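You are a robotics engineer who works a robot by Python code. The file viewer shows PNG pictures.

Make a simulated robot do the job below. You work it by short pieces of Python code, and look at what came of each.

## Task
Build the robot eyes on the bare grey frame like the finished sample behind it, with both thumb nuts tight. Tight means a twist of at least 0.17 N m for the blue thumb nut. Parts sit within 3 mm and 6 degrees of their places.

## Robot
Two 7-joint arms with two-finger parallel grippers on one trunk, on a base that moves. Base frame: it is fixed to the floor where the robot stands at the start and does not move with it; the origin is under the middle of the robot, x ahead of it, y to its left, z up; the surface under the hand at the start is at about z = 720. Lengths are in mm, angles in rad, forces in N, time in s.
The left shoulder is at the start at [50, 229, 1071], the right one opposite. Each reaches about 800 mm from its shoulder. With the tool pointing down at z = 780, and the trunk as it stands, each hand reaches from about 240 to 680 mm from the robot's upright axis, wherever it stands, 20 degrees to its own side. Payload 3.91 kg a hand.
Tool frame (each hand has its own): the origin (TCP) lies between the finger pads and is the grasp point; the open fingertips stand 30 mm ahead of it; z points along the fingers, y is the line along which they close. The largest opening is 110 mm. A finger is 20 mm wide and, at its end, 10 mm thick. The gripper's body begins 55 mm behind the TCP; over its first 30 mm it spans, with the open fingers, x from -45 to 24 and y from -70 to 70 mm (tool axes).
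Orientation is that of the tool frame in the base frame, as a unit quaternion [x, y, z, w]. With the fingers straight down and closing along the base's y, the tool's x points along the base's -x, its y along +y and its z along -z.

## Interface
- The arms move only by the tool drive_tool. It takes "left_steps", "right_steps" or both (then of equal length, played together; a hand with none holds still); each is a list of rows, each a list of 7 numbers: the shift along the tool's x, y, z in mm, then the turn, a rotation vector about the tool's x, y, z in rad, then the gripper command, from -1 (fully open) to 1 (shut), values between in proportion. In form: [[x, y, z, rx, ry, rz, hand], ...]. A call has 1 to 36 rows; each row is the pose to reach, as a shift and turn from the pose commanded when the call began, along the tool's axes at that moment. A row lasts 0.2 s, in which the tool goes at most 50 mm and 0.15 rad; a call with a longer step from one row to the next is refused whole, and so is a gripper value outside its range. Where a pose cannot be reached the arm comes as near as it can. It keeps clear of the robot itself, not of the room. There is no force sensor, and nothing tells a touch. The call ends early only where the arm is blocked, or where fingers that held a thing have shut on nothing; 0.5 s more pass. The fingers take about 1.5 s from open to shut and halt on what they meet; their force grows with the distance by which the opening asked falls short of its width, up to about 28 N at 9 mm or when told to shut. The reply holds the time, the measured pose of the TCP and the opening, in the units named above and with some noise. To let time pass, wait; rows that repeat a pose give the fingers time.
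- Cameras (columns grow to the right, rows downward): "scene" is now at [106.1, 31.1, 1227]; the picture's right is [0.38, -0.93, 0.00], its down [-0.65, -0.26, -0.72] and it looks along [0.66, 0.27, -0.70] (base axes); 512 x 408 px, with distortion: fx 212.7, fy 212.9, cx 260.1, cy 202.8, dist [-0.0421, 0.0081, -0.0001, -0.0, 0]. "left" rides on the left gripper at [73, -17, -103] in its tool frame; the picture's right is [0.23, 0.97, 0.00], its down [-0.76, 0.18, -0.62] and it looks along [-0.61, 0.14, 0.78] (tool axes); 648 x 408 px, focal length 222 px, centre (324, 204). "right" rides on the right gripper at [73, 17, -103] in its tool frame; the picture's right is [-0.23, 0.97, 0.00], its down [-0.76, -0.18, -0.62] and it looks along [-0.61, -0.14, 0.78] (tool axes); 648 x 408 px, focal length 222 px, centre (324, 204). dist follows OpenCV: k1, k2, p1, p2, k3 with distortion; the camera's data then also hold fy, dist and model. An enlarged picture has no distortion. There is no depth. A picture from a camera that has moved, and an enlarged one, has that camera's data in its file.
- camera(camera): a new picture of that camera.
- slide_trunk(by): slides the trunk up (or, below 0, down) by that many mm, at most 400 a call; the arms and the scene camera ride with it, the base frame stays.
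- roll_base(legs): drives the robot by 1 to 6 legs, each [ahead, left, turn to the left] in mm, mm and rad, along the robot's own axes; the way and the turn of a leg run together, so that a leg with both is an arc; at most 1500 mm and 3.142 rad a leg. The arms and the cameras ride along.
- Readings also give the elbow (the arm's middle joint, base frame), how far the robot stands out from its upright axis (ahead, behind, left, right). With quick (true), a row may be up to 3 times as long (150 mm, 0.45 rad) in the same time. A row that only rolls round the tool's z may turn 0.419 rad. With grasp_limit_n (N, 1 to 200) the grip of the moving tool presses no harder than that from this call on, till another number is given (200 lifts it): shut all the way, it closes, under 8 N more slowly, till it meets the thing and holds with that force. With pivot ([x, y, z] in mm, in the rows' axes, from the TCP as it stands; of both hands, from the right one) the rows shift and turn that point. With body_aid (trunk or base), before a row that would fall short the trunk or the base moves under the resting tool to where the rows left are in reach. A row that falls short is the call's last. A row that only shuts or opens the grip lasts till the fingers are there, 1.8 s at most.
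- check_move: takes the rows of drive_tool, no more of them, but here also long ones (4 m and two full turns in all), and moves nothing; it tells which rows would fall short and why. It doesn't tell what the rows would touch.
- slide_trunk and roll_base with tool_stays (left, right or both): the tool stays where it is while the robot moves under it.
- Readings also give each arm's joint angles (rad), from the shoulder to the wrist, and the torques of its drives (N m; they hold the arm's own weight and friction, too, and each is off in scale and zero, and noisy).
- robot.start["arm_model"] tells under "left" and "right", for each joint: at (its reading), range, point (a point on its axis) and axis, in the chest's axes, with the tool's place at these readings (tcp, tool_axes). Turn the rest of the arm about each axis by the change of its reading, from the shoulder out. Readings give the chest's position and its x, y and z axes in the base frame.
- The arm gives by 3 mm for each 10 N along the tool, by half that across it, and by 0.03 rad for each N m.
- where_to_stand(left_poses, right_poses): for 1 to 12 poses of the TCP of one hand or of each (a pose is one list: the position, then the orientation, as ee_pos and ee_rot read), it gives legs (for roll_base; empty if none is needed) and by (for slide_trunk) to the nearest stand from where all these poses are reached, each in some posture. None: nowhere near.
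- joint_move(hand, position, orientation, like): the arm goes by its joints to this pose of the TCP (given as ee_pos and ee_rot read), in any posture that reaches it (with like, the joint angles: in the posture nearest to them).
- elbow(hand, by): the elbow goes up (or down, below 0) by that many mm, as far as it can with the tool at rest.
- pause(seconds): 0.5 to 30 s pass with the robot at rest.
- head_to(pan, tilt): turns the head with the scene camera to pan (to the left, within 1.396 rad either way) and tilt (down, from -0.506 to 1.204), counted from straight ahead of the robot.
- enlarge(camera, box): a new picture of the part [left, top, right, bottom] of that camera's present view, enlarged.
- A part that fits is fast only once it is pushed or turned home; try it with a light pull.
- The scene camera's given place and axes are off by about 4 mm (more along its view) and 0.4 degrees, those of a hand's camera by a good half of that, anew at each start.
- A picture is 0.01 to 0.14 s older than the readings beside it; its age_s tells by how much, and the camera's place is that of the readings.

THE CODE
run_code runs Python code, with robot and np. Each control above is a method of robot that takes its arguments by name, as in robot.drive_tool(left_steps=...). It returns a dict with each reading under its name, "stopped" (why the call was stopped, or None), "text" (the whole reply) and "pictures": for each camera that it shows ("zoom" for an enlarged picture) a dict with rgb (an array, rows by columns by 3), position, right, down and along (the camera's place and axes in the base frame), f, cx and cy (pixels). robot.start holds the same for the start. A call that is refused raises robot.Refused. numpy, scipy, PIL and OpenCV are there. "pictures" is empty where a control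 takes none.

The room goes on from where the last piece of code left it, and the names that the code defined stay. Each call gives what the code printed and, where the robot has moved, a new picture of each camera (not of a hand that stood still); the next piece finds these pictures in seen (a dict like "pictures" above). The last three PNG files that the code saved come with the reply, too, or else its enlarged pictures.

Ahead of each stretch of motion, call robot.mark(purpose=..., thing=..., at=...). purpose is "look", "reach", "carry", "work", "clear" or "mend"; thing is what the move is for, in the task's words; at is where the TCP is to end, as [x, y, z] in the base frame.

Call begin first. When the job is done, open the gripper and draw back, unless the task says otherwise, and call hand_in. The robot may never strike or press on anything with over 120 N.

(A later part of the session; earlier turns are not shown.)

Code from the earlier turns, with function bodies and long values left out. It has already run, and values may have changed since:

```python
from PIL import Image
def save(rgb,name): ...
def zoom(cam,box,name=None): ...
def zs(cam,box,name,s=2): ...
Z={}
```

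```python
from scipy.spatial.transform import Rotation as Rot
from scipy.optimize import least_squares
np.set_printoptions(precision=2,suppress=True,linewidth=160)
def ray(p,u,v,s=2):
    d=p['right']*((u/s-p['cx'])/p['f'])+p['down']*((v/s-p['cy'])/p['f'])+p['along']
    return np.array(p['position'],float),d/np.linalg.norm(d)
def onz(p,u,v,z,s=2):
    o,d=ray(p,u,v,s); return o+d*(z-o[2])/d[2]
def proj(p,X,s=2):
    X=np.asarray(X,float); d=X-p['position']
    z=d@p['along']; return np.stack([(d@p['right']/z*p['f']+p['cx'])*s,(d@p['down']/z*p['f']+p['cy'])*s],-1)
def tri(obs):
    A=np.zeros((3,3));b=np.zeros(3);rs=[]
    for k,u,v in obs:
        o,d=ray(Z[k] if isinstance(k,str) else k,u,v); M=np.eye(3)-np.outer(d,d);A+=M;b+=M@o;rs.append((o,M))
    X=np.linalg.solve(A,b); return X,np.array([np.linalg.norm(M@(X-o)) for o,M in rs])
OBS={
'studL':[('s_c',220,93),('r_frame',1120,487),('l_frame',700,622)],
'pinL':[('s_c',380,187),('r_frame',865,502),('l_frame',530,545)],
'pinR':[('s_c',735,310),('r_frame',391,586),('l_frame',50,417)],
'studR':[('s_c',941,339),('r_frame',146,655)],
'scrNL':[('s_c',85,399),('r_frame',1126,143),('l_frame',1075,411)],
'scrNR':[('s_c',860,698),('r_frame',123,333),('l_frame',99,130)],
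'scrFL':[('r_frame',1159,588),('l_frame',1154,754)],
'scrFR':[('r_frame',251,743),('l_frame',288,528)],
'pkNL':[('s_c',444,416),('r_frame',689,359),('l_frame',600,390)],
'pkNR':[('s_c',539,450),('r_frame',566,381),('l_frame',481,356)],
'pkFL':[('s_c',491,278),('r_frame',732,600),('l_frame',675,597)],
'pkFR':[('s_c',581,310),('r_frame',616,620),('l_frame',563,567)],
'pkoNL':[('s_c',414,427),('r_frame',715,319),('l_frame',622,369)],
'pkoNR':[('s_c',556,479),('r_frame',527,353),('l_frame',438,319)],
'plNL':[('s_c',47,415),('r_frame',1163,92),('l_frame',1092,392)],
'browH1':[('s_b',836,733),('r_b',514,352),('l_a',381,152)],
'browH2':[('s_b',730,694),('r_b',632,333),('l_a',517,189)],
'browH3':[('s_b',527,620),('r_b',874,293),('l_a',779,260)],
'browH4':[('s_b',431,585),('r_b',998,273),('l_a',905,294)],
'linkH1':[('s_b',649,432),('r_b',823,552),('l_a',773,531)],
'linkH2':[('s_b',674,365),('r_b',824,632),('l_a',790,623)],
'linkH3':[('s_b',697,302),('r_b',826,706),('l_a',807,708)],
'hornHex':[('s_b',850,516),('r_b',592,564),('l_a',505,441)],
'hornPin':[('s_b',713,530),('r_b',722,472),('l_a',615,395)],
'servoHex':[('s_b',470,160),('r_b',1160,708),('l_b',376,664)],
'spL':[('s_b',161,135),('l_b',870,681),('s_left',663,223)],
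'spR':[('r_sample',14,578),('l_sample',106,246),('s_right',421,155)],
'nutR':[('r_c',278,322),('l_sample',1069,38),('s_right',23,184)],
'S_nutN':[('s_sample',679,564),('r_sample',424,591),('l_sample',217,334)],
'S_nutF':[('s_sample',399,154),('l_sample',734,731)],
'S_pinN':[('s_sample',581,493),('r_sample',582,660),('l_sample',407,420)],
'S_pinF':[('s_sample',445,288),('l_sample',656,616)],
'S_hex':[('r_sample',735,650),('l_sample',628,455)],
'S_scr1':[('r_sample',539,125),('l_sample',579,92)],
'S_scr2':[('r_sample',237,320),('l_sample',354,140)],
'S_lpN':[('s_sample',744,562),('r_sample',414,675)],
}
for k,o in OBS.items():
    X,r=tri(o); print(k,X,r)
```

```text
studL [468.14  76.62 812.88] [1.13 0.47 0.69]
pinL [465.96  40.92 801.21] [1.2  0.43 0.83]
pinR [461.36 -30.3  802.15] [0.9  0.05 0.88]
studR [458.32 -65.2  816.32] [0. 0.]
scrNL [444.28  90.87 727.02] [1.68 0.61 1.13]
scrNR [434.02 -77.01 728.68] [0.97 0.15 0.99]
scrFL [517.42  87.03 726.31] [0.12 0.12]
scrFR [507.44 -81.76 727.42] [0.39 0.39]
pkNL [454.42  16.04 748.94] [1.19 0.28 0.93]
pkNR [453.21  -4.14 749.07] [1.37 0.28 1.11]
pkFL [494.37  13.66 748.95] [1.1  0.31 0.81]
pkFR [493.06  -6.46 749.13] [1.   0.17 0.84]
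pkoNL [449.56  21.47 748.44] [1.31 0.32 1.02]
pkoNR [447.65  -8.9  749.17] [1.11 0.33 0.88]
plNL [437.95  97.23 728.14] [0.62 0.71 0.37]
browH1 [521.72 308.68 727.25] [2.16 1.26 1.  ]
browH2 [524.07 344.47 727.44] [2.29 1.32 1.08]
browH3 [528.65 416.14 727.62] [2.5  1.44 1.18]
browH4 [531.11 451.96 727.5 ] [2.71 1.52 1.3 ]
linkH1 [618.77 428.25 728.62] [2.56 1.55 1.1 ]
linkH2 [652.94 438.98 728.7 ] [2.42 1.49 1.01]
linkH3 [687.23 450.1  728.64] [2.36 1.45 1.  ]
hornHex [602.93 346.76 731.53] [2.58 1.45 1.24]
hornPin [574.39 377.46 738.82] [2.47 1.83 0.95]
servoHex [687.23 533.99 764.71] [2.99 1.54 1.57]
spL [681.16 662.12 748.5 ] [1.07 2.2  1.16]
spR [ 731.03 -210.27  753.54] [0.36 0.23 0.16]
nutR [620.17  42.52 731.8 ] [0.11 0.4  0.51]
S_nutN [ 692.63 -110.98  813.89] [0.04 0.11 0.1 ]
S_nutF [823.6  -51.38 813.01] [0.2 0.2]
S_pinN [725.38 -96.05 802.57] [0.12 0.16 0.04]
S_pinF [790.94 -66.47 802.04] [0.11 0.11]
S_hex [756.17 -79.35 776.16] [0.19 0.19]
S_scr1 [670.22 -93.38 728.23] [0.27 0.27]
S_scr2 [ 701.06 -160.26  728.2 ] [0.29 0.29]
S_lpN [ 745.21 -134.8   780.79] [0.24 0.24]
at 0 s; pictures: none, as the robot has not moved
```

```python
Z['s_under']=zs('scene',[130,215,350,345],'z1.png')
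Z['s_rf']=zs('scene',[280,60,420,180],'z2.png')
Z['s_lf']=zs('scene',[0,0,170,140],'z3.png')
P0=robot.start['pictures']
print('edge',onz(P0['right'],380,46,720,1),onz(P0['right'],100,105,720,1),onz(P0['left'],462,146,720,1))
print('eye2',onz(Z['s_a'],527,316,751),onz(Z['s_a'],594,277,739))
print('eye1',onz(Z['r_b'],243,301,751),onz(Z['r_b'],250,137,739))
print('nutL',onz(Z['r_b'],558,130,731))
print('poster bottom',onz(Z['s_poster'],141,600,721),onz(Z['s_poster'],770,783,721),onz(Z['s_poster'],913,608,721))
print('chart bottom',onz(Z['s_right'],311,567,721),onz(Z['s_right'],325,350,721))
Z['r0']=P0['right'];Z['l0']=P0['left']
print('chart top',tri([('s_right',509,134),('r0',2*200,2*207)]))
print('shelf',tri([('r0',2*300,2*57)]+[('l0',2*0,2*0)]))
```

```text
edge [386.64 137.92 720.  ] [ 357.94 -395.01  720.  ] [421.95 771.27 720.  ]
eye2 [812.17 143.09 751.  ] [855.74 133.2  739.  ]
eye1 [476.98 213.27 751.  ] [435.7  216.94 739.  ]
nutL [456.09 307.89 731.  ]
poster bottom [742.2  741.81 721.  ] [717.8  319.77 721.  ] [906.94 310.75 721.  ]
chart bottom [ 411.22 -151.52  721.  ] [ 559.31 -159.15  721.  ]
chart top (array([ 472.86, -132.46,  967.57]), array([1.25, 1.25]))
shelf (array([363.24,  11.16, 793.76]), array([2.98, 2.98]))
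at 0 s; pictures: z1.png, z2.png, z3.png
```

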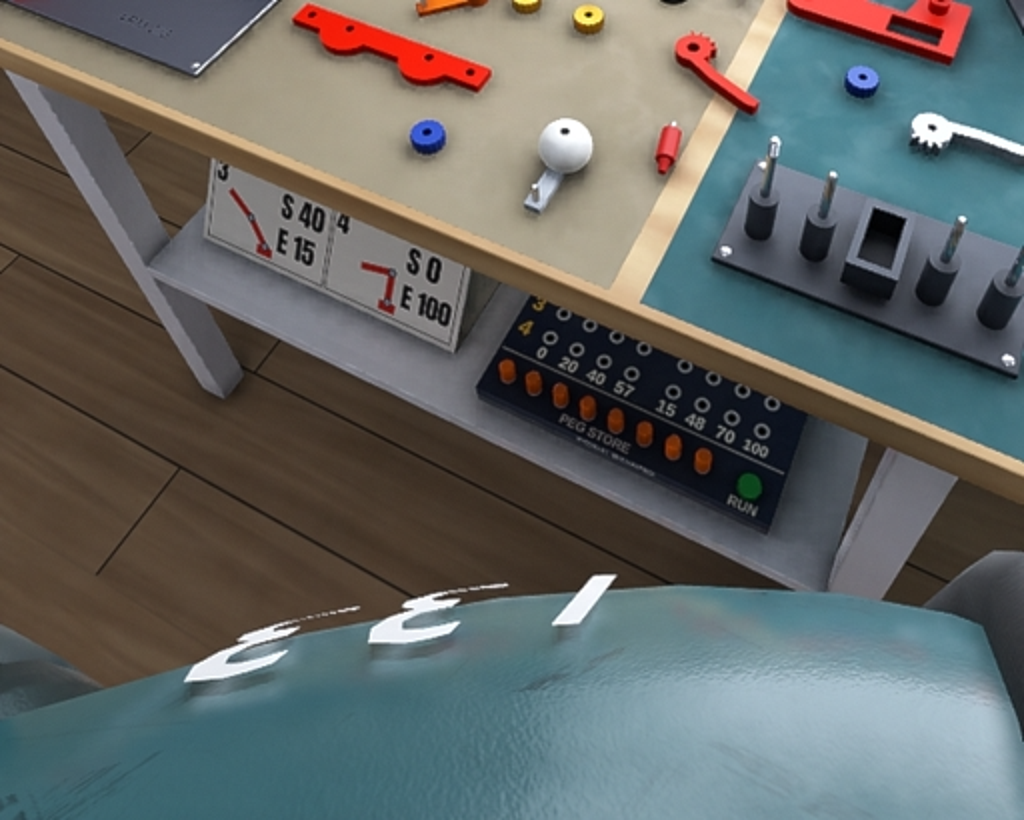

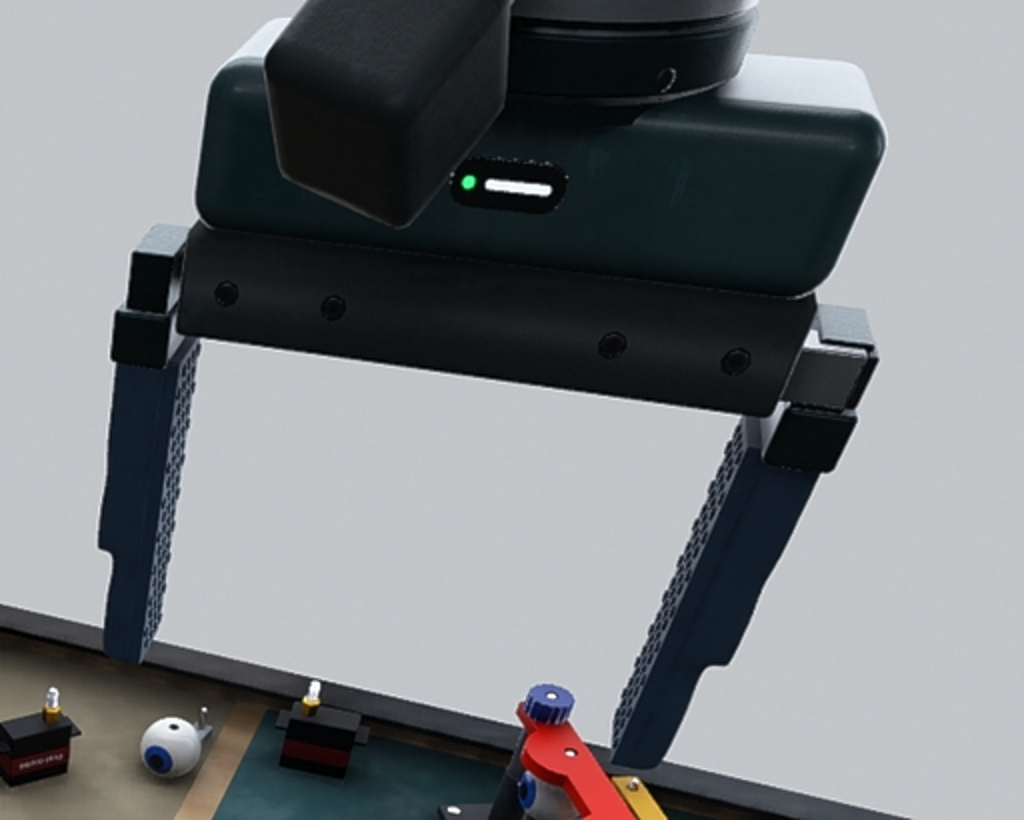

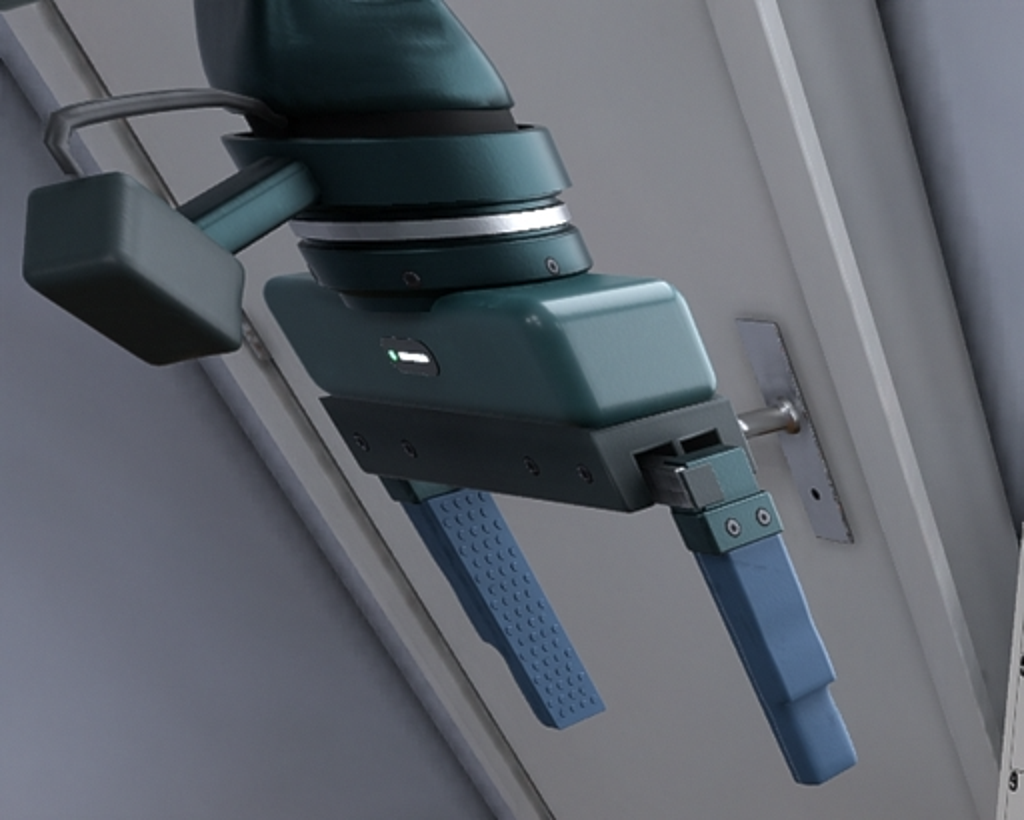

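```python
Z['l_servo']=zs('left',[312,200,350,230],'z1.png')
Z['l_horn']=zs('left',[252,162,290,188],'z2.png')
Z['s_servo']=zs('scene',[186,154,212,178],'z3.png')
for k in ['l_servo','l_horn','s_servo','l_a','r_frame']: print(k,Z[k]['f'])
for i in range(3):
    r=robot.camera(camera='left'); print({k:v for k,v in r.items() if k not in('pictures',)}); print(r['pictures']['left']['position'])
print(robot.where_to_stand(left_poses=[[681,662,765,0,1,0,0],[463,-66,835,0,1,0,0]],right_poses=[[731,-210,765,0,1,0,0]])['text'])
print(robot.where_to_stand(left_poses=[[681,662,765,0,1,0,0],[463,-66,835,0,1,0,0],[812,143,760,0,1,0,0]])['text'])
```

```text
l_servo 3016.4
l_horn 3480.4
s_servo 3169.5
l_a 904.9
r_frame 1256.8
{'stopped': None, 'text': 'taken', 'taken': ''}
[ 290.7  425.4 1184. ]
{'stopped': None, 'text': 'taken', 'taken': ''}
[ 290.7  425.4 1184. ]
{'stopped': None, 'text': 'taken', 'taken': ''}
[ 290.7  425.4 1184. ]
legs: None
by: None
legs: [[75.0, 300.0, 0.0], [0.0, 0.0, -1.047]]
by: -100.0
at 0 s; pictures: scene, z1.png, z2.png, z3.png
```

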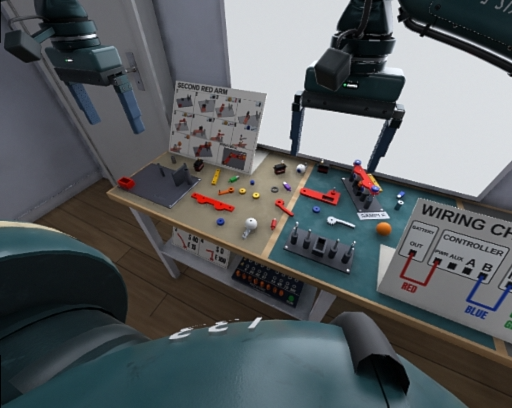

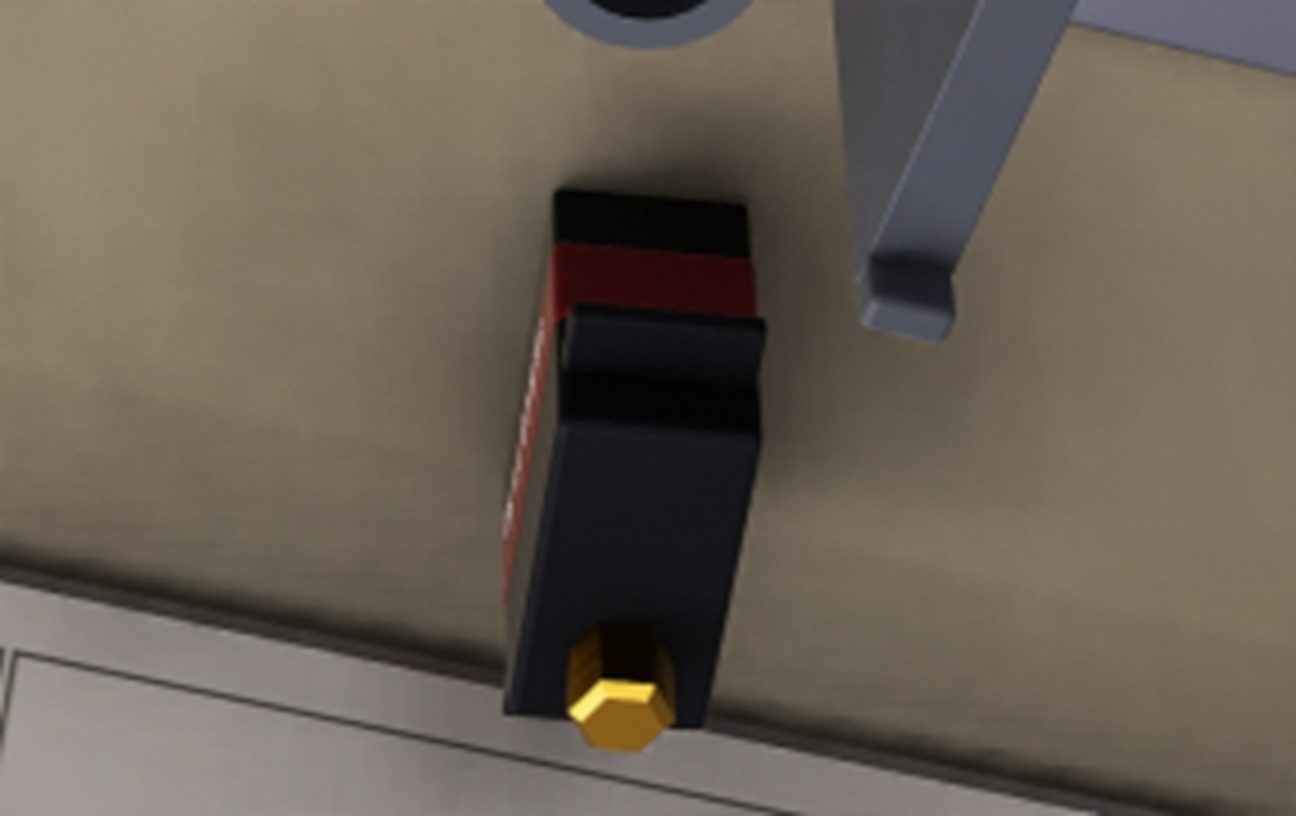

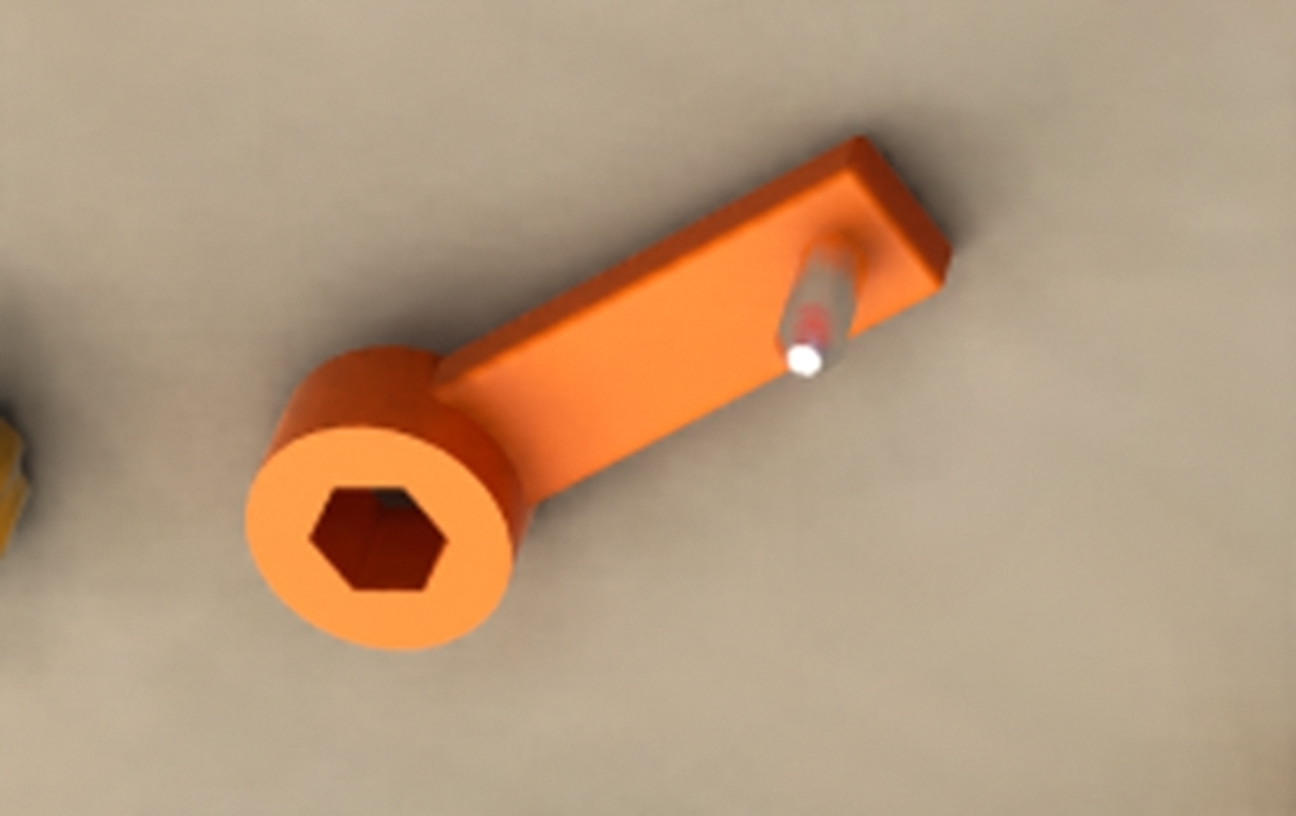

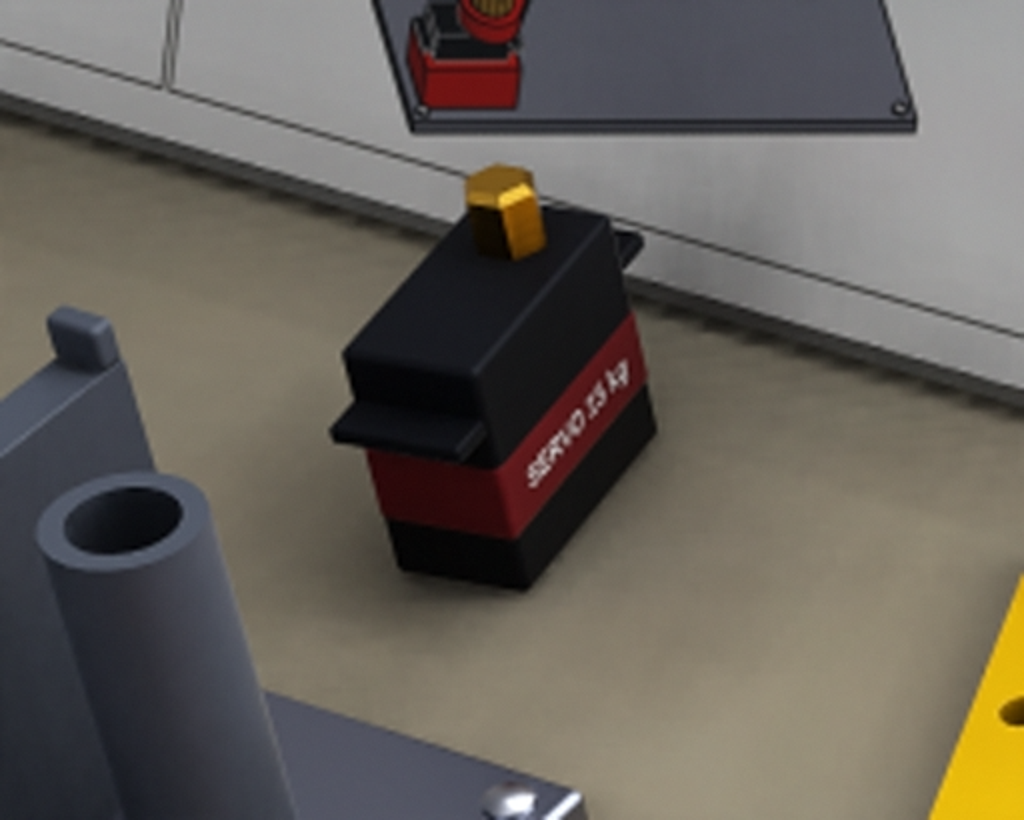

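```python
p=Z['l_horn']
H=np.array([onz(p,*q,732) for q in [(334,488),(405,488),(448,541),(425,591),(354,590),(309,538)]]); c=H.mean(0)
print('horn hex',c,np.degrees(np.arctan2(*(H-c)[:,1::-1].T)),np.linalg.norm(H-c,axis=1))
pin=onz(p,804,359,738.5);print(pin,np.degrees(np.arctan2(*(pin-c)[1::-1])),np.linalg.norm((pin-c)[:2]))
A=[onz(p,*q,725) for q in [(850,168),(944,288),(437,394),(540,498)]];print(np.array(A))
p=Z['l_servo']
A=np.array([onz(p,*q,756) for q in [(562,422),(761,435),(705,728),(504,714)]]);print(A,np.linalg.norm(A-np.roll(A,1,0),axis=1))
print(np.array([onz(p,*q,720.5) for q in [(554,188),(747,204)]]))
print(tri([('l_servo',562,422),('s_servo',478,374)]),tri([('l_servo',761,435),('s_servo',343,355)]),tri([('l_servo',504,714),('s_servo',611,214)]),tri([('l_servo',554,188),('s_servo',527,591)]))
print('tube top',tri([('l_b',387,361),('s_servo',123,521)]),'wall top',tri([('l_servo',905,322),('s_servo',80,317)]))
print('poster top', onz(Z['s_poster'],896,154,1000),onz(Z['s_poster'],896,154,980),onz(Z['s_poster'],191,46,1000),onz(Z['s_poster'],191,46,980))
q=[0,1,0,0]
for x in [700,730,760,790,820]:
    print(x,robot.where_to_stand(left_poses=[[x,329,780]+q],right_poses=[[x,-129,780]+q])['text'].replace('\n',' '))
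```

```text
horn hex [601.95 347.71 732.  ] [-137.    162.27  101.69   43.44  -17.69  -78.31] [5.3  5.35 5.23 5.38 5.3  5.33]
[574.48 378.4  738.5 ] 131.82001784193068 41.187223341198944
[[565.81 378.73 725.  ]
 [574.47 386.66 725.  ]
 [592.54 350.02 725.  ]
 [600.13 358.35 725.  ]]
[[658.59 522.54 756.  ]
 [655.9  541.34 756.  ]
 [694.67 545.99 756.  ]
 [697.31 526.17 756.  ]] [38.89 18.99 39.05 20.  ]
[[659.1  522.39 720.5 ]
 [656.73 541.61 720.5 ]]
(array([664.95, 523.47, 750.8 ]), array([1.51, 1.51])) (array([662.03, 542.51, 750.89]), array([1.42, 1.42])) (array([702.46, 526.84, 752.41]), array([1.32, 1.32])) (array([663.54, 522.83, 717.07]), array([1.42, 1.42]))
tube top (array([583.22, 510.17, 784.68]), array([1.47, 1.47])) wall top (array([618.38, 542.46, 783.67]), array([1.43, 1.43]))
poster top [ 811.23  292.13 1000.  ] [873.36 315.13 980.  ] [ 834.33  681.78 1000.  ] [898.49 739.11 980.  ]
700 legs: [[75.0, 75.0, 0.0]] by: -100.0
730 legs: None by: None
760 legs: None by: None
790 legs: None by: None
820 legs: None by: None
at 0 s; pictures: scene
```

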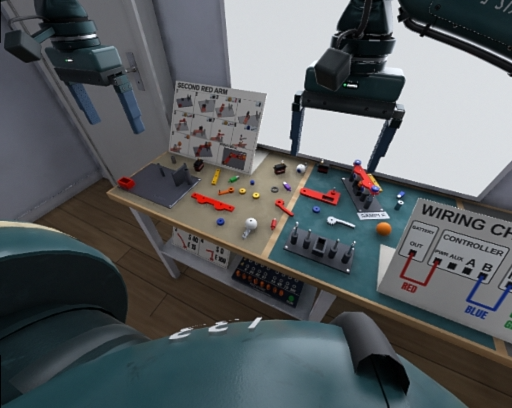

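```python
from scipy.ndimage import gaussian_filter1d
R0=np.diag([-1.,1,-1]); D=np.radians
def Rq(q): return Rot.from_rotvec([q[4],q[5],0]).as_matrix()@Rot.from_euler('z',q[3]).as_matrix()@R0
def qof(pos,R,near=0.):
    z=R[:,2]; ax=np.cross([0,0,-1],z); s=np.linalg.norm(ax); t=ax/s*np.arctan2(s,-z[2]) if s>1e-9 else np.zeros(3)
    M=Rot.from_rotvec(-t).as_matrix()@R@R0; y=np.arctan2(M[1,0],M[0,0]); y+=2*np.pi*np.round((near-y)/(2*np.pi))
    return np.r_[pos,y,t[:2]]
def Q(x,y,z,yaw,tx=0,ty=0): return np.array([x,y,z,D(yaw),D(tx),D(ty)],float)
def pose7(q): return [float(v) for v in list(q[:3])+list(Rot.from_matrix(Rq(q)).as_quat())]
ST={'r':robot.start}; GR={'left':-1.,'right':-1.}; CMD={}
def meas(h,near=None):
    r=ST['r']; return qof(np.array(r[h+'_ee_pos']),Rot.from_quat(r[h+'_ee_rot']).as_matrix(),near if near is not None else (CMD[h][3] if h in CMD else 0))
for h in GR: CMD[h]=meas(h)
def fq(q): return np.r_[q[:3],np.degrees(q[3:])]
def gcmd(w): return float(np.clip(1-w/55.,-1,1))
def path(q0,wps,v=42,w=0.135,acc=14,blend=25):
    # smooth path through waypoints, in rows; v mm/row, w rad/row (v may be a list per leg)
    P=np.array([q0]+list(wps)); vs=np.broadcast_to(v,(len(wps),)).astype(float)
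    k=42/w
    ln=lambda d: np.maximum(np.linalg.norm(d[...,:3],axis=-1),k*np.linalg.norm(d[...,3:],axis=-1))
    L=np.maximum(ln(np.diff(P,axis=0)),1e-6); pts=[P[0]];vv=[vs[0]]
    cur=P[0]
    for i in range(len(L)):
        b=min(blend,L[i]*0.5,L[i+1]*0.5) if i<len(L)-1 else 0
        e=P[i+1]-(P[i+1]-P[i])*b/L[i]
        n=max(20,int(L[i]))
        for t in np.linspace(0,1,n+1)[1:]: pts.append(cur+(e-cur)*t); vv.append(vs[i])
        cur=e
        if b>0:
            f=P[i+1]+(P[i+2]-P[i+1])*b/L[i+1]
            for t in np.linspace(0,1,41)[1:]: pts.append((1-t)**2*e+2*t*(1-t)*P[i+1]+t*t*f); vv.append(vs[i]+(vs[i+1]-vs[i])*t)
            cur=f
    pts=np.array(pts); vv=np.array(vv); ds=np.maximum(ln(np.diff(pts,axis=0)),1e-9)
    vv[0]=vv[-1]=0
    for i in range(1,len(vv)): vv[i]=min(vv[i],np.sqrt(vv[i-1]**2+2*acc*ds[i-1]))
    for i in range(len(vv)-2,-1,-1): vv[i]=min(vv[i],np.sqrt(vv[i+1]**2+2*acc*ds[i]))
    T=np.r_[0,np.cumsum(2*ds/(vv[1:]+vv[:-1]))]; n=max(1,int(np.ceil(T[-1])))
    tt=np.linspace(0,T[-1],n+1)[1:]
    return np.stack([np.interp(tt,T,pts[:,j]) for j in range(6)],1)
def rows(h,qs,g):
    q0=CMD[h];Ra=Rq(q0); g=np.broadcast_to(g,(len(qs),))
    return [[float(x) for x in np.r_[Ra.T@(q[:3]-q0[:3]),Rot.from_matrix(Ra.T@Rq(q)).as_rotvec(),gg]] for q,gg in zip(qs,g)]
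def report(hs=('left',)):
    r=ST['r']; print('t',r['t'],'stopped',r['stopped'],'chest',r['chest position'])
    for h in hs:
        print(h,'meas',fq(meas(h)),'err',fq(meas(h)-CMD[h]),'w',r[h+'_grip_width']); print('  q',r[h+'_joint angles'],'elbow',r[h+'_elbow'],'tau',r[h+'_joint torques'])
LOG=[]
def play(h,qs,g=None,quiet=False,**kw):
    if g is None: g=GR[h]
    rr=rows(h,qs,g); r=robot.drive_tool(**{h+'_steps':rr},**kw); ST['r']=r
    CMD[h]=np.array(qs[-1],float); GR[h]=rr[-1][6]; LOG.append((h,CMD[h].copy(),{k:v for k,v in r.items() if k!='pictures'}))
    if r['stopped']: print('STOPPED',r['text'])
    if not quiet: report((h,))
    return r
def move(h,wps,width=None,quiet=False,kw={},**k):
    qs=path(CMD[h],wps,**k); assert len(qs)<=36,len(qs)
    return play(h,qs,None if width is None else gcmd(width),quiet,**kw)
def check(h,wps,**k):
    qs=path(CMD[h],wps,**k); print(len(qs),'rows:',robot.check_move(**{h+'_steps':rows(h,qs,GR[h])})['text'])
def wts(qs): print(robot.where_to_stand(left_poses=[pose7(q) for q in qs])['text'].replace('\n',' '))
wts([Q(731,-210,768,-40)])
wts([Q(731,-210,768,-40),Q(812,143,760,-100)])
wts([Q(812,143,760,-100),Q(681,662,768,0),Q(456,308,752,-45),Q(463,5,790,-184)])
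```

```text
legs: [[150.0, -300.0, 0.0], [0.0, 0.0, -0.262]] by: -100.0
legs: [[75.0, -75.0, 0.0], [0.0, 0.0, -1.047]] by: -100.0
legs: [[75.0, 225.0, 0.0], [0.0, 0.0, -1.047]] by: 100.0
at 0 s; pictures: scene
```

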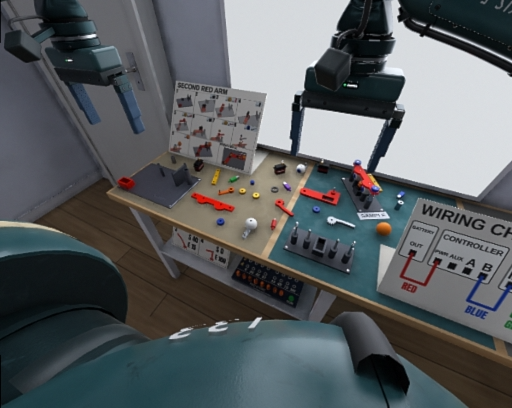

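```python
def roll_to(x,y,th,**kw):
    x0,y0,t0=ST['r']['robot x, y, heading']; d=Rot.from_euler('z',-t0).apply([x-x0,y-y0,0])[:2]; a=th-t0
    if abs(a)>0.02: d=np.linalg.solve(np.array([[np.sin(a),np.cos(a)-1],[1-np.cos(a),np.sin(a)]])/a,d)
    else: a=0.
    r=robot.roll_base(legs=[[float(d[0]),float(d[1]),float(a)]],**kw); ST['r']=r
    for h in CMD: CMD[h]=meas(h,CMD[h][3]+a)
    print(r['text']); return r
robot.mark(purpose='reach',thing='spacer',at=[731,-210,768])
r=roll_to(60,0,D(-60))
```

```text
t: 2.9
left_ee_pos: [627.4, -100.6, 1082.5]
left_ee_rot: [0.503, 0.864, 0.001, 0.001]
left_grip_width: 110.1
left_joint angles: [-0.021, 2.075, 0.243, 1.71, 2.103, -1.693, 0.243]
left_joint torques: [6.23, 10.46, 5.27, -1.75, 0.0, -0.07, 0.12]
left_elbow: [529.8, 179.1, 1224.7]
right_ee_pos: [296.7, -344.6, 1071.1]
right_ee_rot: [0.504, 0.864, 0.001, 0.001]
right_grip_width: 109.6
right_joint angles: [1.904, 0.11, -1.379, 1.417, -1.265, 1.836, -1.761]
right_joint torques: [12.97, 0.64, 3.83, -2.24, 0.0, -0.33, 0.06]
right_elbow: [17.3, -419.0, 1177.7]
trunk travel left (down, up): [-291.0, 212.0]
robot x, y, heading: [62.0, -0.2, -1.054]
stands out: [461.0, 295.0, 565.0, 305.0]
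chest position: [61.2, -1.7, 1071.3]
chest axes: [[0.4929, -0.8701, -0.0006], [0.8701, 0.4929, 0.0004], [0.0, -0.0007, 1.0]]
head pan, tilt: [0.384, 0.771]
at 3 s; pictures: scene, right, left
```

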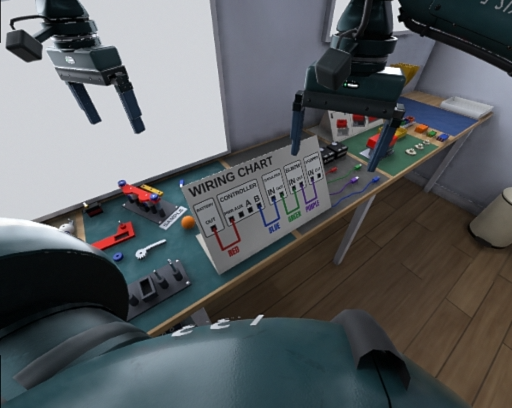

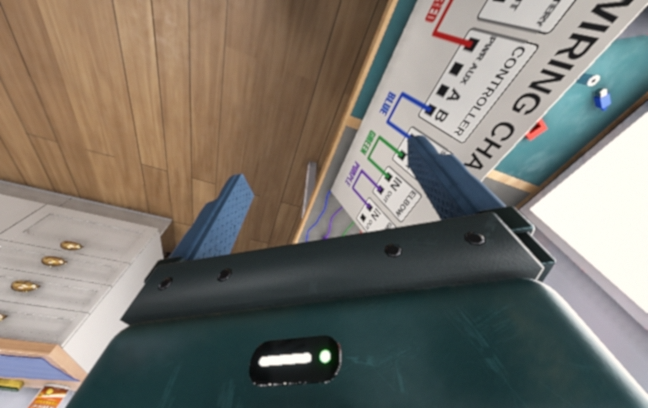

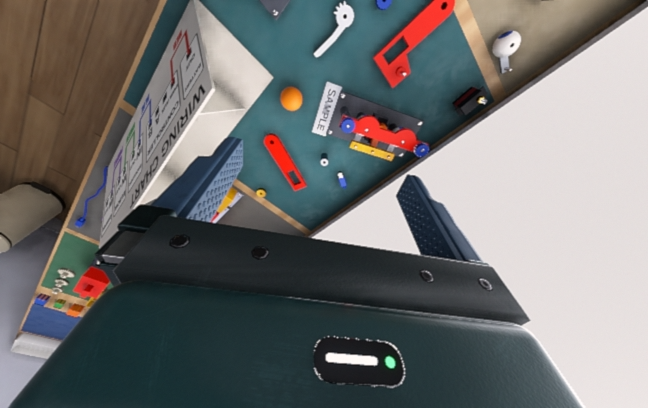

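```python
def zs(cam,box,name=None,s=2,key=None):
    p=zoom(cam,[float(b) for b in box]); p['cam']=cam; p['read']={k:v for k,v in ST['r'].items() if k not in('pictures','arm_model')}; p['cmd']={h:CMD[h].copy() for h in CMD}
    if name:
        im=Image.fromarray(p['rgb']); im=im.resize((im.width*s,im.height*s),Image.BICUBIC); im.save(name)
    if key: Z[key]=p
    return p
def campic(cam): return robot.camera(camera=cam)['pictures'][cam]
def zat(cam,X,half,name,key=None):
    # enlarge round world point X, half = half height in mm
    p=campic(cam); d=np.asarray(X,float)-p['position']; z=d@p['along']; x=d@p['right']/z; y=d@p['down']/z
    if 'dist' in p:
        r2=x*x+y*y; k=1+p['dist'][0]*r2+p['dist'][1]*r2*r2; x*=k;y*=k
    u=x*p['f']+p['cx']; v=y*p['f']+p['cy']; H,W=p['rgb'].shape[:2]
    hh=half/z*p['f']; hw=hh*W/H
    u=np.clip(u,hw,W-hw); v=np.clip(v,hh,H-hh)
    return zs(cam,[max(0,round(u-hw)),max(0,round(v-hh)),min(W,round(u+hw)),min(H,round(v+hh))],name,key=key)
Z['l1']=seen['left']
zs('left',[305,85,440,175],'z1.png',key='l1_sample')
zs('left',[470,15,550,85],'z2.png',key='l1_eye2')
zs('scene',[105,165,200,240],'z3.png',key='s1_sample')
```

```text
at 3 s; pictures: z1.png, z2.png, z3.png
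```

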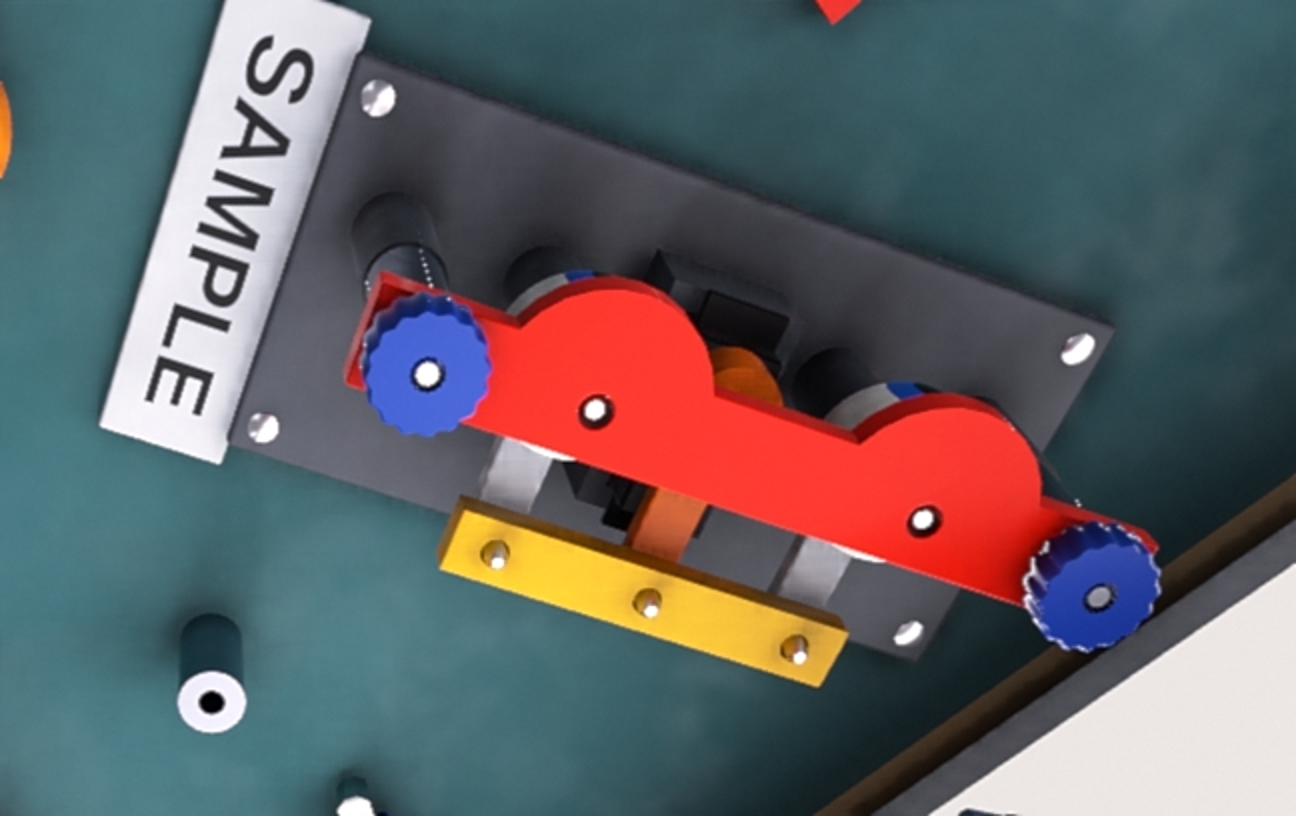

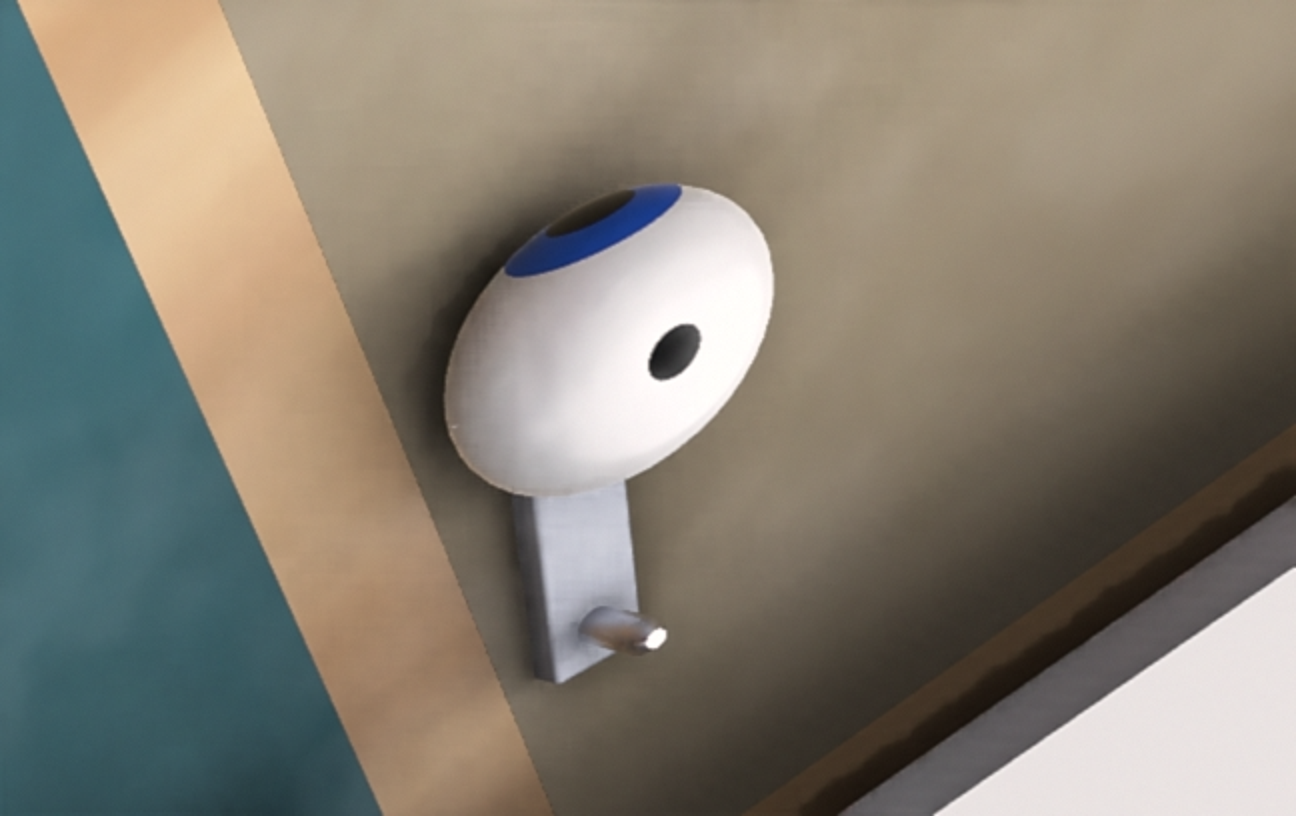

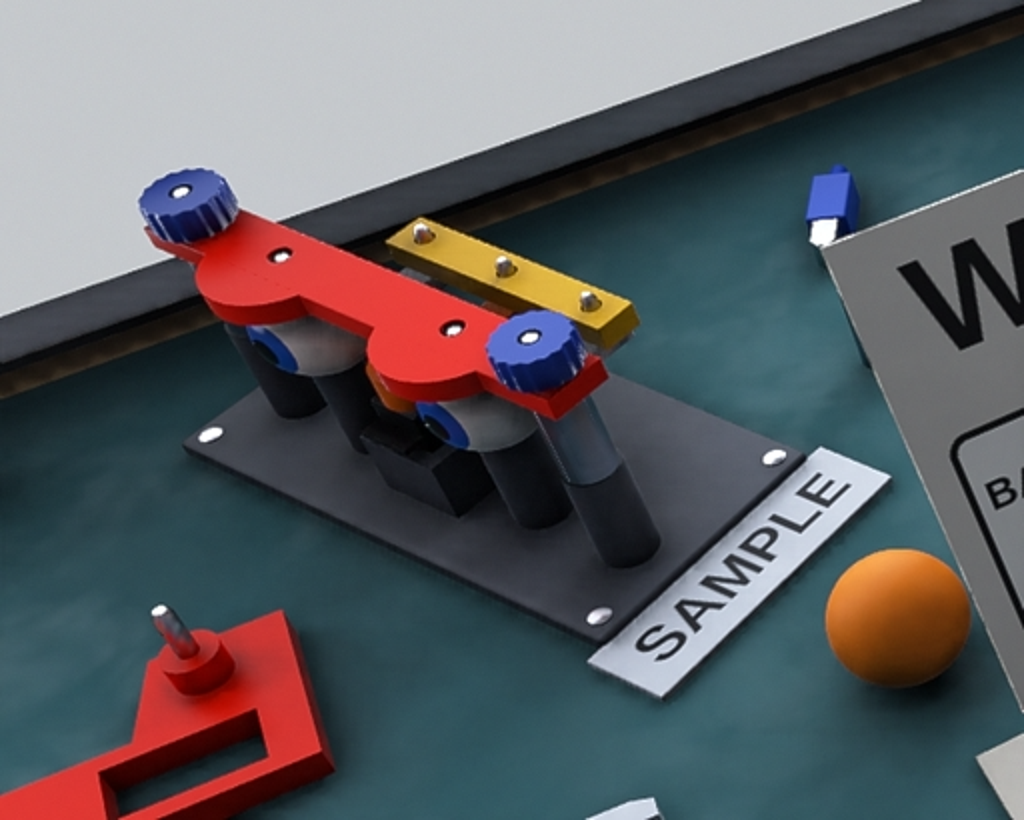

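```python
OBS['spR']+=[('l1_sample',212,702)]
OBS['S_nutN']+=[('l1_sample',427,374),('s1_sample',529,337)]
OBS['S_nutF']+=[('l1_sample',1100,597),('s1_sample',180,191)]
OBS['S_pinN']+=[('l1_sample',595,410),('s1_sample',454,330)]
OBS['S_pinF']+=[('l1_sample',923,519),('s1_sample',280,257)]
OBS['S_scr1']+=[('l1_sample',378,98),('s1_sample',599,616)]
OBS['S_scr2']+=[('l1_sample',263,427),('s1_sample',774,457)]
OBS['S_scr3']=[('l1_sample',1077,349),('s1_sample',210,434)]
OBS['S_lpN']+=[('l1_sample',498,562),('s1_sample',586,296)]
OBS['S_lpM']=[('l1_sample',651,609),('s1_sample',501,261),('s_sample',667,456)]
OBS['S_lpF']=[('l1_sample',800,657),('s1_sample',419,228),('s_sample',598,356)]
OBS['eye2']=[('l1_eye2',675,352),('s_a',527,316)]
OBS['eye2pin']=[('l1_eye2',656,636),('s_a',594,277)]
for k in OBS:
    if k[:2] in('S_','sp','ey'): print(k,*tri(OBS[k]))
print('chart corner',tri([('s_right',509,134),('s1_sample',822,247),('l1',2*212,2*85)]))
p=Z['l1_sample'];print('spacer',onz(p,212,702,754),np.linalg.norm(onz(p,178,702,754)-onz(p,246,702,754)),np.linalg.norm(onz(p,199,702,754)-onz(p,225,702,754)))
print('nut dia',np.linalg.norm(onz(p,366,374,814)-onz(p,489,374,814)))
print(fq(CMD['left']))
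check('left',[Q(725,-203,900,-50),Q(731,-210,815,-50),Q(731,-210,768,-50)])
```

```text
spL [681.16 662.12 748.5 ] [1.07 2.2  1.16]
spR [ 730.92 -211.17  753.44] [0.92 0.58 0.95 2.31]
S_nutN [ 694.22 -113.92  811.48] [2.55 2.07 0.6  1.75 3.87]
S_nutF [825.6 -54.3 810.6] [2.88 0.87 1.69 3.34]
S_pinN [726.99 -98.93 799.91] [2.57 2.28 0.95 1.9  4.23]
S_pinF [792.21 -69.32 799.6 ] [2.95 1.28 1.79 3.39]
S_hex [756.17 -79.35 776.16] [0.19 0.19]
S_scr1 [672.07 -97.44 724.22] [3.08 0.9  1.92 3.13]
S_scr2 [ 703.07 -164.79  724.26] [3.01 0.9  2.06 2.97]
S_lpN [ 744.51 -137.02  779.8 ] [2.4  2.48 1.7  3.73]
S_scr3 [823.1  -28.11 726.24] [1.77 1.77]
S_lpM [ 775.52 -122.34  780.72] [0.81 3.28 3.24]
S_lpF [ 808.59 -107.46  780.46] [0.82 3.23 3.22]
eye2 [809.54 141.52 751.96] [1.38 1.38]
eye2pin [849.   131.01 742.52] [1.5 1.5]
chart corner (array([ 522.72, -158.9 ,  932.36]), array([3.12, 4.12, 1.49]))
spacer [ 729.8  -213.12  754.  ] 16.17265822598288 6.183663439178445
nut dia 22.619419330326963
[ 627.4  -100.6  1082.5   -60.41    0.04   -0.16]
12 rows: left hand would fall short: row 12 (row 12: joint 1, 2, 5 at its end (1 is at the shoulder); short by 6.0 mm and 0.0 rad; another posture of the arm reaches the last pose; with body_aid the robot looks for a place from which the rows are in reach)
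at 3 s; pictures: scene
```

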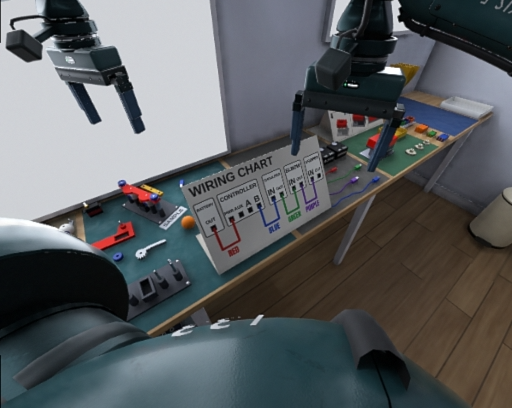

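```python
AM=robot.start['arm_model']
def fk(h,q,chest=None):
    m=AM[h]; R=np.eye(3); t=np.zeros(3); pts=[]
    for i in range(7):
        p=np.array(m['point'][i]); a=np.array(m['axis'][i]); pts.append(R@p+t)
        Ri=Rot.from_rotvec(a/np.linalg.norm(a)*(q[i]-m['at'][i])).as_matrix()
        t=t+R@(p-Ri@p); R=R@Ri
    P=R@np.array(m['tcp'])+t; RR=R@np.array(m['tool_axes']).T
    if chest is None: chest=(np.array(ST['r']['chest position']),np.array(ST['r']['chest axes']).T)
    c,C=chest
    return c+C@P,C@RR,np.array(pts)@C.T+c
def ik(h,q6,q0,chest=None,ez=None):
    Rt=Rq(q6); rg=np.array(AM[h]['range'])
    def f(q):
        P,R,pts=fk(h,q,chest)
        return np.r_[P-q6[:3],300*Rot.from_matrix(Rt.T@R).as_rotvec(),0.3*(q-q0),0 if ez is None else 0.05*(pts[3,2]-ez)]
    s=least_squares(f,np.clip(q0,rg[:,0]+.01,rg[:,1]-.01),bounds=(rg[:,0],rg[:,1])); return s.x,np.linalg.norm(s.fun[:6])
qa=np.array(ST['r']['left_joint angles'])
print(fk('left',qa)[0])
for tgt,ez in [(Q(730,-212,900,-55),1180),(Q(730,-212,830,-55),1150)]:
    qb,e=ik('left',tgt,np.array([1.9,1.0,1.8,1.0,2.2,-1.5,0]),ez=ez); print(qb,e)
    qb2,e=ik('left',tgt,np.array([1.9,1.0,-1.8,1.0,2.2,-1.5,0]),ez=ez); print(qb2,e)
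    for qq in (qb2,):
      for t in np.linspace(0,1,9):
        P,R,pts=fk('left',qa+(qq-qa)*t); print('  ',P,R[:,2],pts[3])
```

```text
[ 627.68  -99.99 1081.31]
[ 2.76  0.51  2.57  1.8   2.86 -0.57 -0.43] 153.660690278021
[ 2.17  0.92 -2.57  1.2   2.1  -1.27  0.12] 0.012366786548438228
   [ 627.68  -99.99 1081.31] [ 0.  0. -1.] [ 530.4   180.53 1224.96]
   [ 665.08  -60.58 1037.3 ] [-0.13 -0.13 -0.98] [ 534.57  217.57 1180.  ]
   [680.9  -50.94 977.22] [-0.25 -0.23 -0.94] [ 543.74  229.44 1129.99]
   [678.74 -72.16 917.04] [-0.36 -0.29 -0.89] [ 557.29  216.63 1086.26]
   [ 665.39 -113.39  869.67] [-0.44 -0.29 -0.85] [ 572.79  184.16 1058.6 ]
   [ 651.77 -158.78  840.98] [-0.46 -0.24 -0.86] [ 586.59  140.33 1053.32]
   [ 651.67 -195.14  832.77] [-0.4  -0.15 -0.9 ] [ 594.55   94.95 1072.27]
   [ 676.93 -214.74  849.2 ] [-0.24 -0.07 -0.97] [ 592.79   57.43 1112.9 ]
   [ 729.99 -212.    900.01] [-0. -0. -1.] [ 578.24   35.33 1168.97]
[ 2.7   0.61  2.57  1.84  2.86 -0.43 -0.47] 166.5785255094989
[ 2.01  0.91 -2.57  1.19  2.11 -1.12  0.11] 0.010700270219133287
   [ 627.68  -99.99 1081.31] [ 0.  0. -1.] [ 530.4   180.53 1224.96]
   [ 666.62  -63.2  1031.49] [-0.13 -0.13 -0.98] [ 535.77  215.69 1179.8 ]
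   [683.47 -53.72 965.49] [-0.25 -0.24 -0.94] [ 545.16  227.2  1129.85]
   [681.02 -73.03 898.09] [-0.35 -0.3  -0.89] [ 558.1   215.26 1085.17]
   [ 666.1  -111.41  841.74] [-0.43 -0.3  -0.85] [ 572.65  184.03 1054.68]
   [ 650.17 -154.14  802.76] [-0.45 -0.24 -0.86] [ 585.87  140.59 1044.45]
   [ 648.09 -188.9   783.59] [-0.4  -0.16 -0.9 ] [ 594.33   93.52 1056.91]
   [ 673.24 -209.26  789.01] [-0.25 -0.07 -0.97] [ 594.71   51.33 1090.77]
   [ 729.99 -212.    830.01] [-0. -0. -1.] [ 584.14   21.23 1141.53]
at 3 s; pictures: none, as the robot has not moved
```

```python
tgt=Q(730,-212,890,-55)
qb,e=ik('left',tgt,np.array([1.6,1.0,-1.6,1.0,1.6,-1.5,0]),ez=1085); print(qb,e)
for t in np.linspace(0,1,9):
    P,R,pts=fk('left',qa+(qb-qa)*t); print('  ',P,R[:,2],pts[3],'cam',P+R@[85,-17,-103],'finger',P+R@[0,-70,30])
print(ik('left',Q(731,-211,768,-55),qb))
def chestat(x,y,th,z=1071): return np.array([x,y,z]),Rot.from_euler('z',D(th)).as_matrix()
cA=chestat(65,225,-50)
for n,t in dict(studR=Q(458,-66,850,-90),servo=Q(677,534,776,7),pocket=Q(474,5,782,-184),horn=Q(602,347,753,-48),eye1=Q(477,213,760,-95),eye2=Q(810,141,760,-103),link=Q(653,439,752,17),spL=Q(681,662,768,20),brow=Q(526,380,752,-94),nutL=Q(456,308,752,-60),studL=Q(468,77,835,-90)).items():
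    q0=qb.copy(); q0[6]=np.clip(t[3]+1.2,-2,2)
    qq,e=ik('left',t,q0,cA,ez=1080); print(n,qq,round(e,1),fk('left',qq,cA)[2][3])
```

```text
[ 1.67  1.08 -1.7   1.2   1.63 -1.55  0.21] 0.0002484208983634119
   [ 627.68  -99.99 1081.31] [ 0.  0. -1.] [ 530.4   180.53 1224.96] cam [ 570.73  -34.71 1184.36] finger [ 566.89 -134.6  1051.2 ]
   [ 668.88  -63.22 1054.94] [-0.05 -0.09 -1.  ] [ 534.52  211.34 1188.2 ] cam [ 607.47    1.39 1155.83] finger [ 612.84 -109.11 1031.39]
   [ 696.21  -42.7  1013.92] [-0.1  -0.15 -0.98] [ 541.65  225.63 1147.07] cam [ 635.2    21.77 1115.14] finger [643.9  -95.48 997.24]
   [711.27 -43.11 966.73] [-0.16 -0.2  -0.97] [ 551.72  222.95 1107.49] cam [ 654.05   22.09 1069.68] finger [660.81 -99.07 955.67]
   [716.71 -63.31 922.61] [-0.21 -0.21 -0.95] [ 563.82  204.8  1075.1 ] cam [ 664.71    2.9  1027.66] finger [ 665.92 -119.51  914.79]
   [716.33 -97.61 889.01] [-0.24 -0.19 -0.95] [ 576.35  174.4  1054.53] cam [668.61 -31.08 995.88] finger [ 663.35 -151.77  881.29]
   [ 714.98 -138.35  870.62] [-0.22 -0.14 -0.97] [ 587.26  136.19 1048.85] cam [668.15 -72.84 978.5 ] finger [ 658.99 -188.73  859.3 ]
   [ 718.04 -178.33  870.16] [-0.14 -0.07 -0.99] [ 594.28   95.29 1059.23] cam [ 666.57 -115.16  977.33] finger [ 659.9  -223.76  851.29]
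   [ 730. -212.  890.] [-0. -0. -1.] [ 595.26   56.8  1084.94] cam [ 667.32 -152.12  993.  ] finger [ 672.66 -252.15  860.  ]
(array([ 1.43,  1.03, -1.74,  1.12,  1.63, -1.28,  0.18]), np.float64(0.00014424059821867836))
studR [ 1.61  0.54 -1.73  1.66  1.6  -1.44  0.41] 0.0 [ 559.14  214.34 1079.98]
servo [ 1.45  2.05 -1.86  1.55  1.64 -1.18  0.48] 0.0 [ 409.98  612.35 1079.93]
pocket [ 1.64  0.71 -1.98  1.85  1.52 -1.21 -1.2 ] 0.0 [ 575.72  266.66 1079.89]
horn [ 1.34  1.84 -1.84  2.04  1.39 -1.11  0.27] 0.0 [ 465.4   577.28 1079.88]
eye1 [ 1.91  1.39 -2.46  2.37  1.2  -1.15  0.25] 0.0 [ 549.38  474.61 1079.42]
eye2 [ 1.67  0.75 -2.55  0.74  2.37 -1.08 -1.19] 0.0 [ 579.19  284.65 1078.62]
link [ 1.41  1.94 -1.9   1.78  1.53 -1.1   1.  ] 0.0 [ 437.56  596.95 1079.94]
spL [ 1.44  2.04 -1.97  1.14  1.87 -1.13  0.24] 0.0 [ 410.64  612.03 1079.81]
brow [ 1.44  2.07 -2.02  2.29  1.23 -1.12 -0.48] 0.0 [ 401.43  616.41 1080.01]
nutL [ 1.28  1.82 -1.98  2.51  1.02 -1.13  0.63] 1.0 [ 468.76  574.58 1079.82]
studL [ 1.64  0.98 -1.82  2.15  1.5  -1.39  0.47] 0.0 [ 582.69  349.48 1079.95]
at 3 s; pictures: none, as the robot has not moved
```

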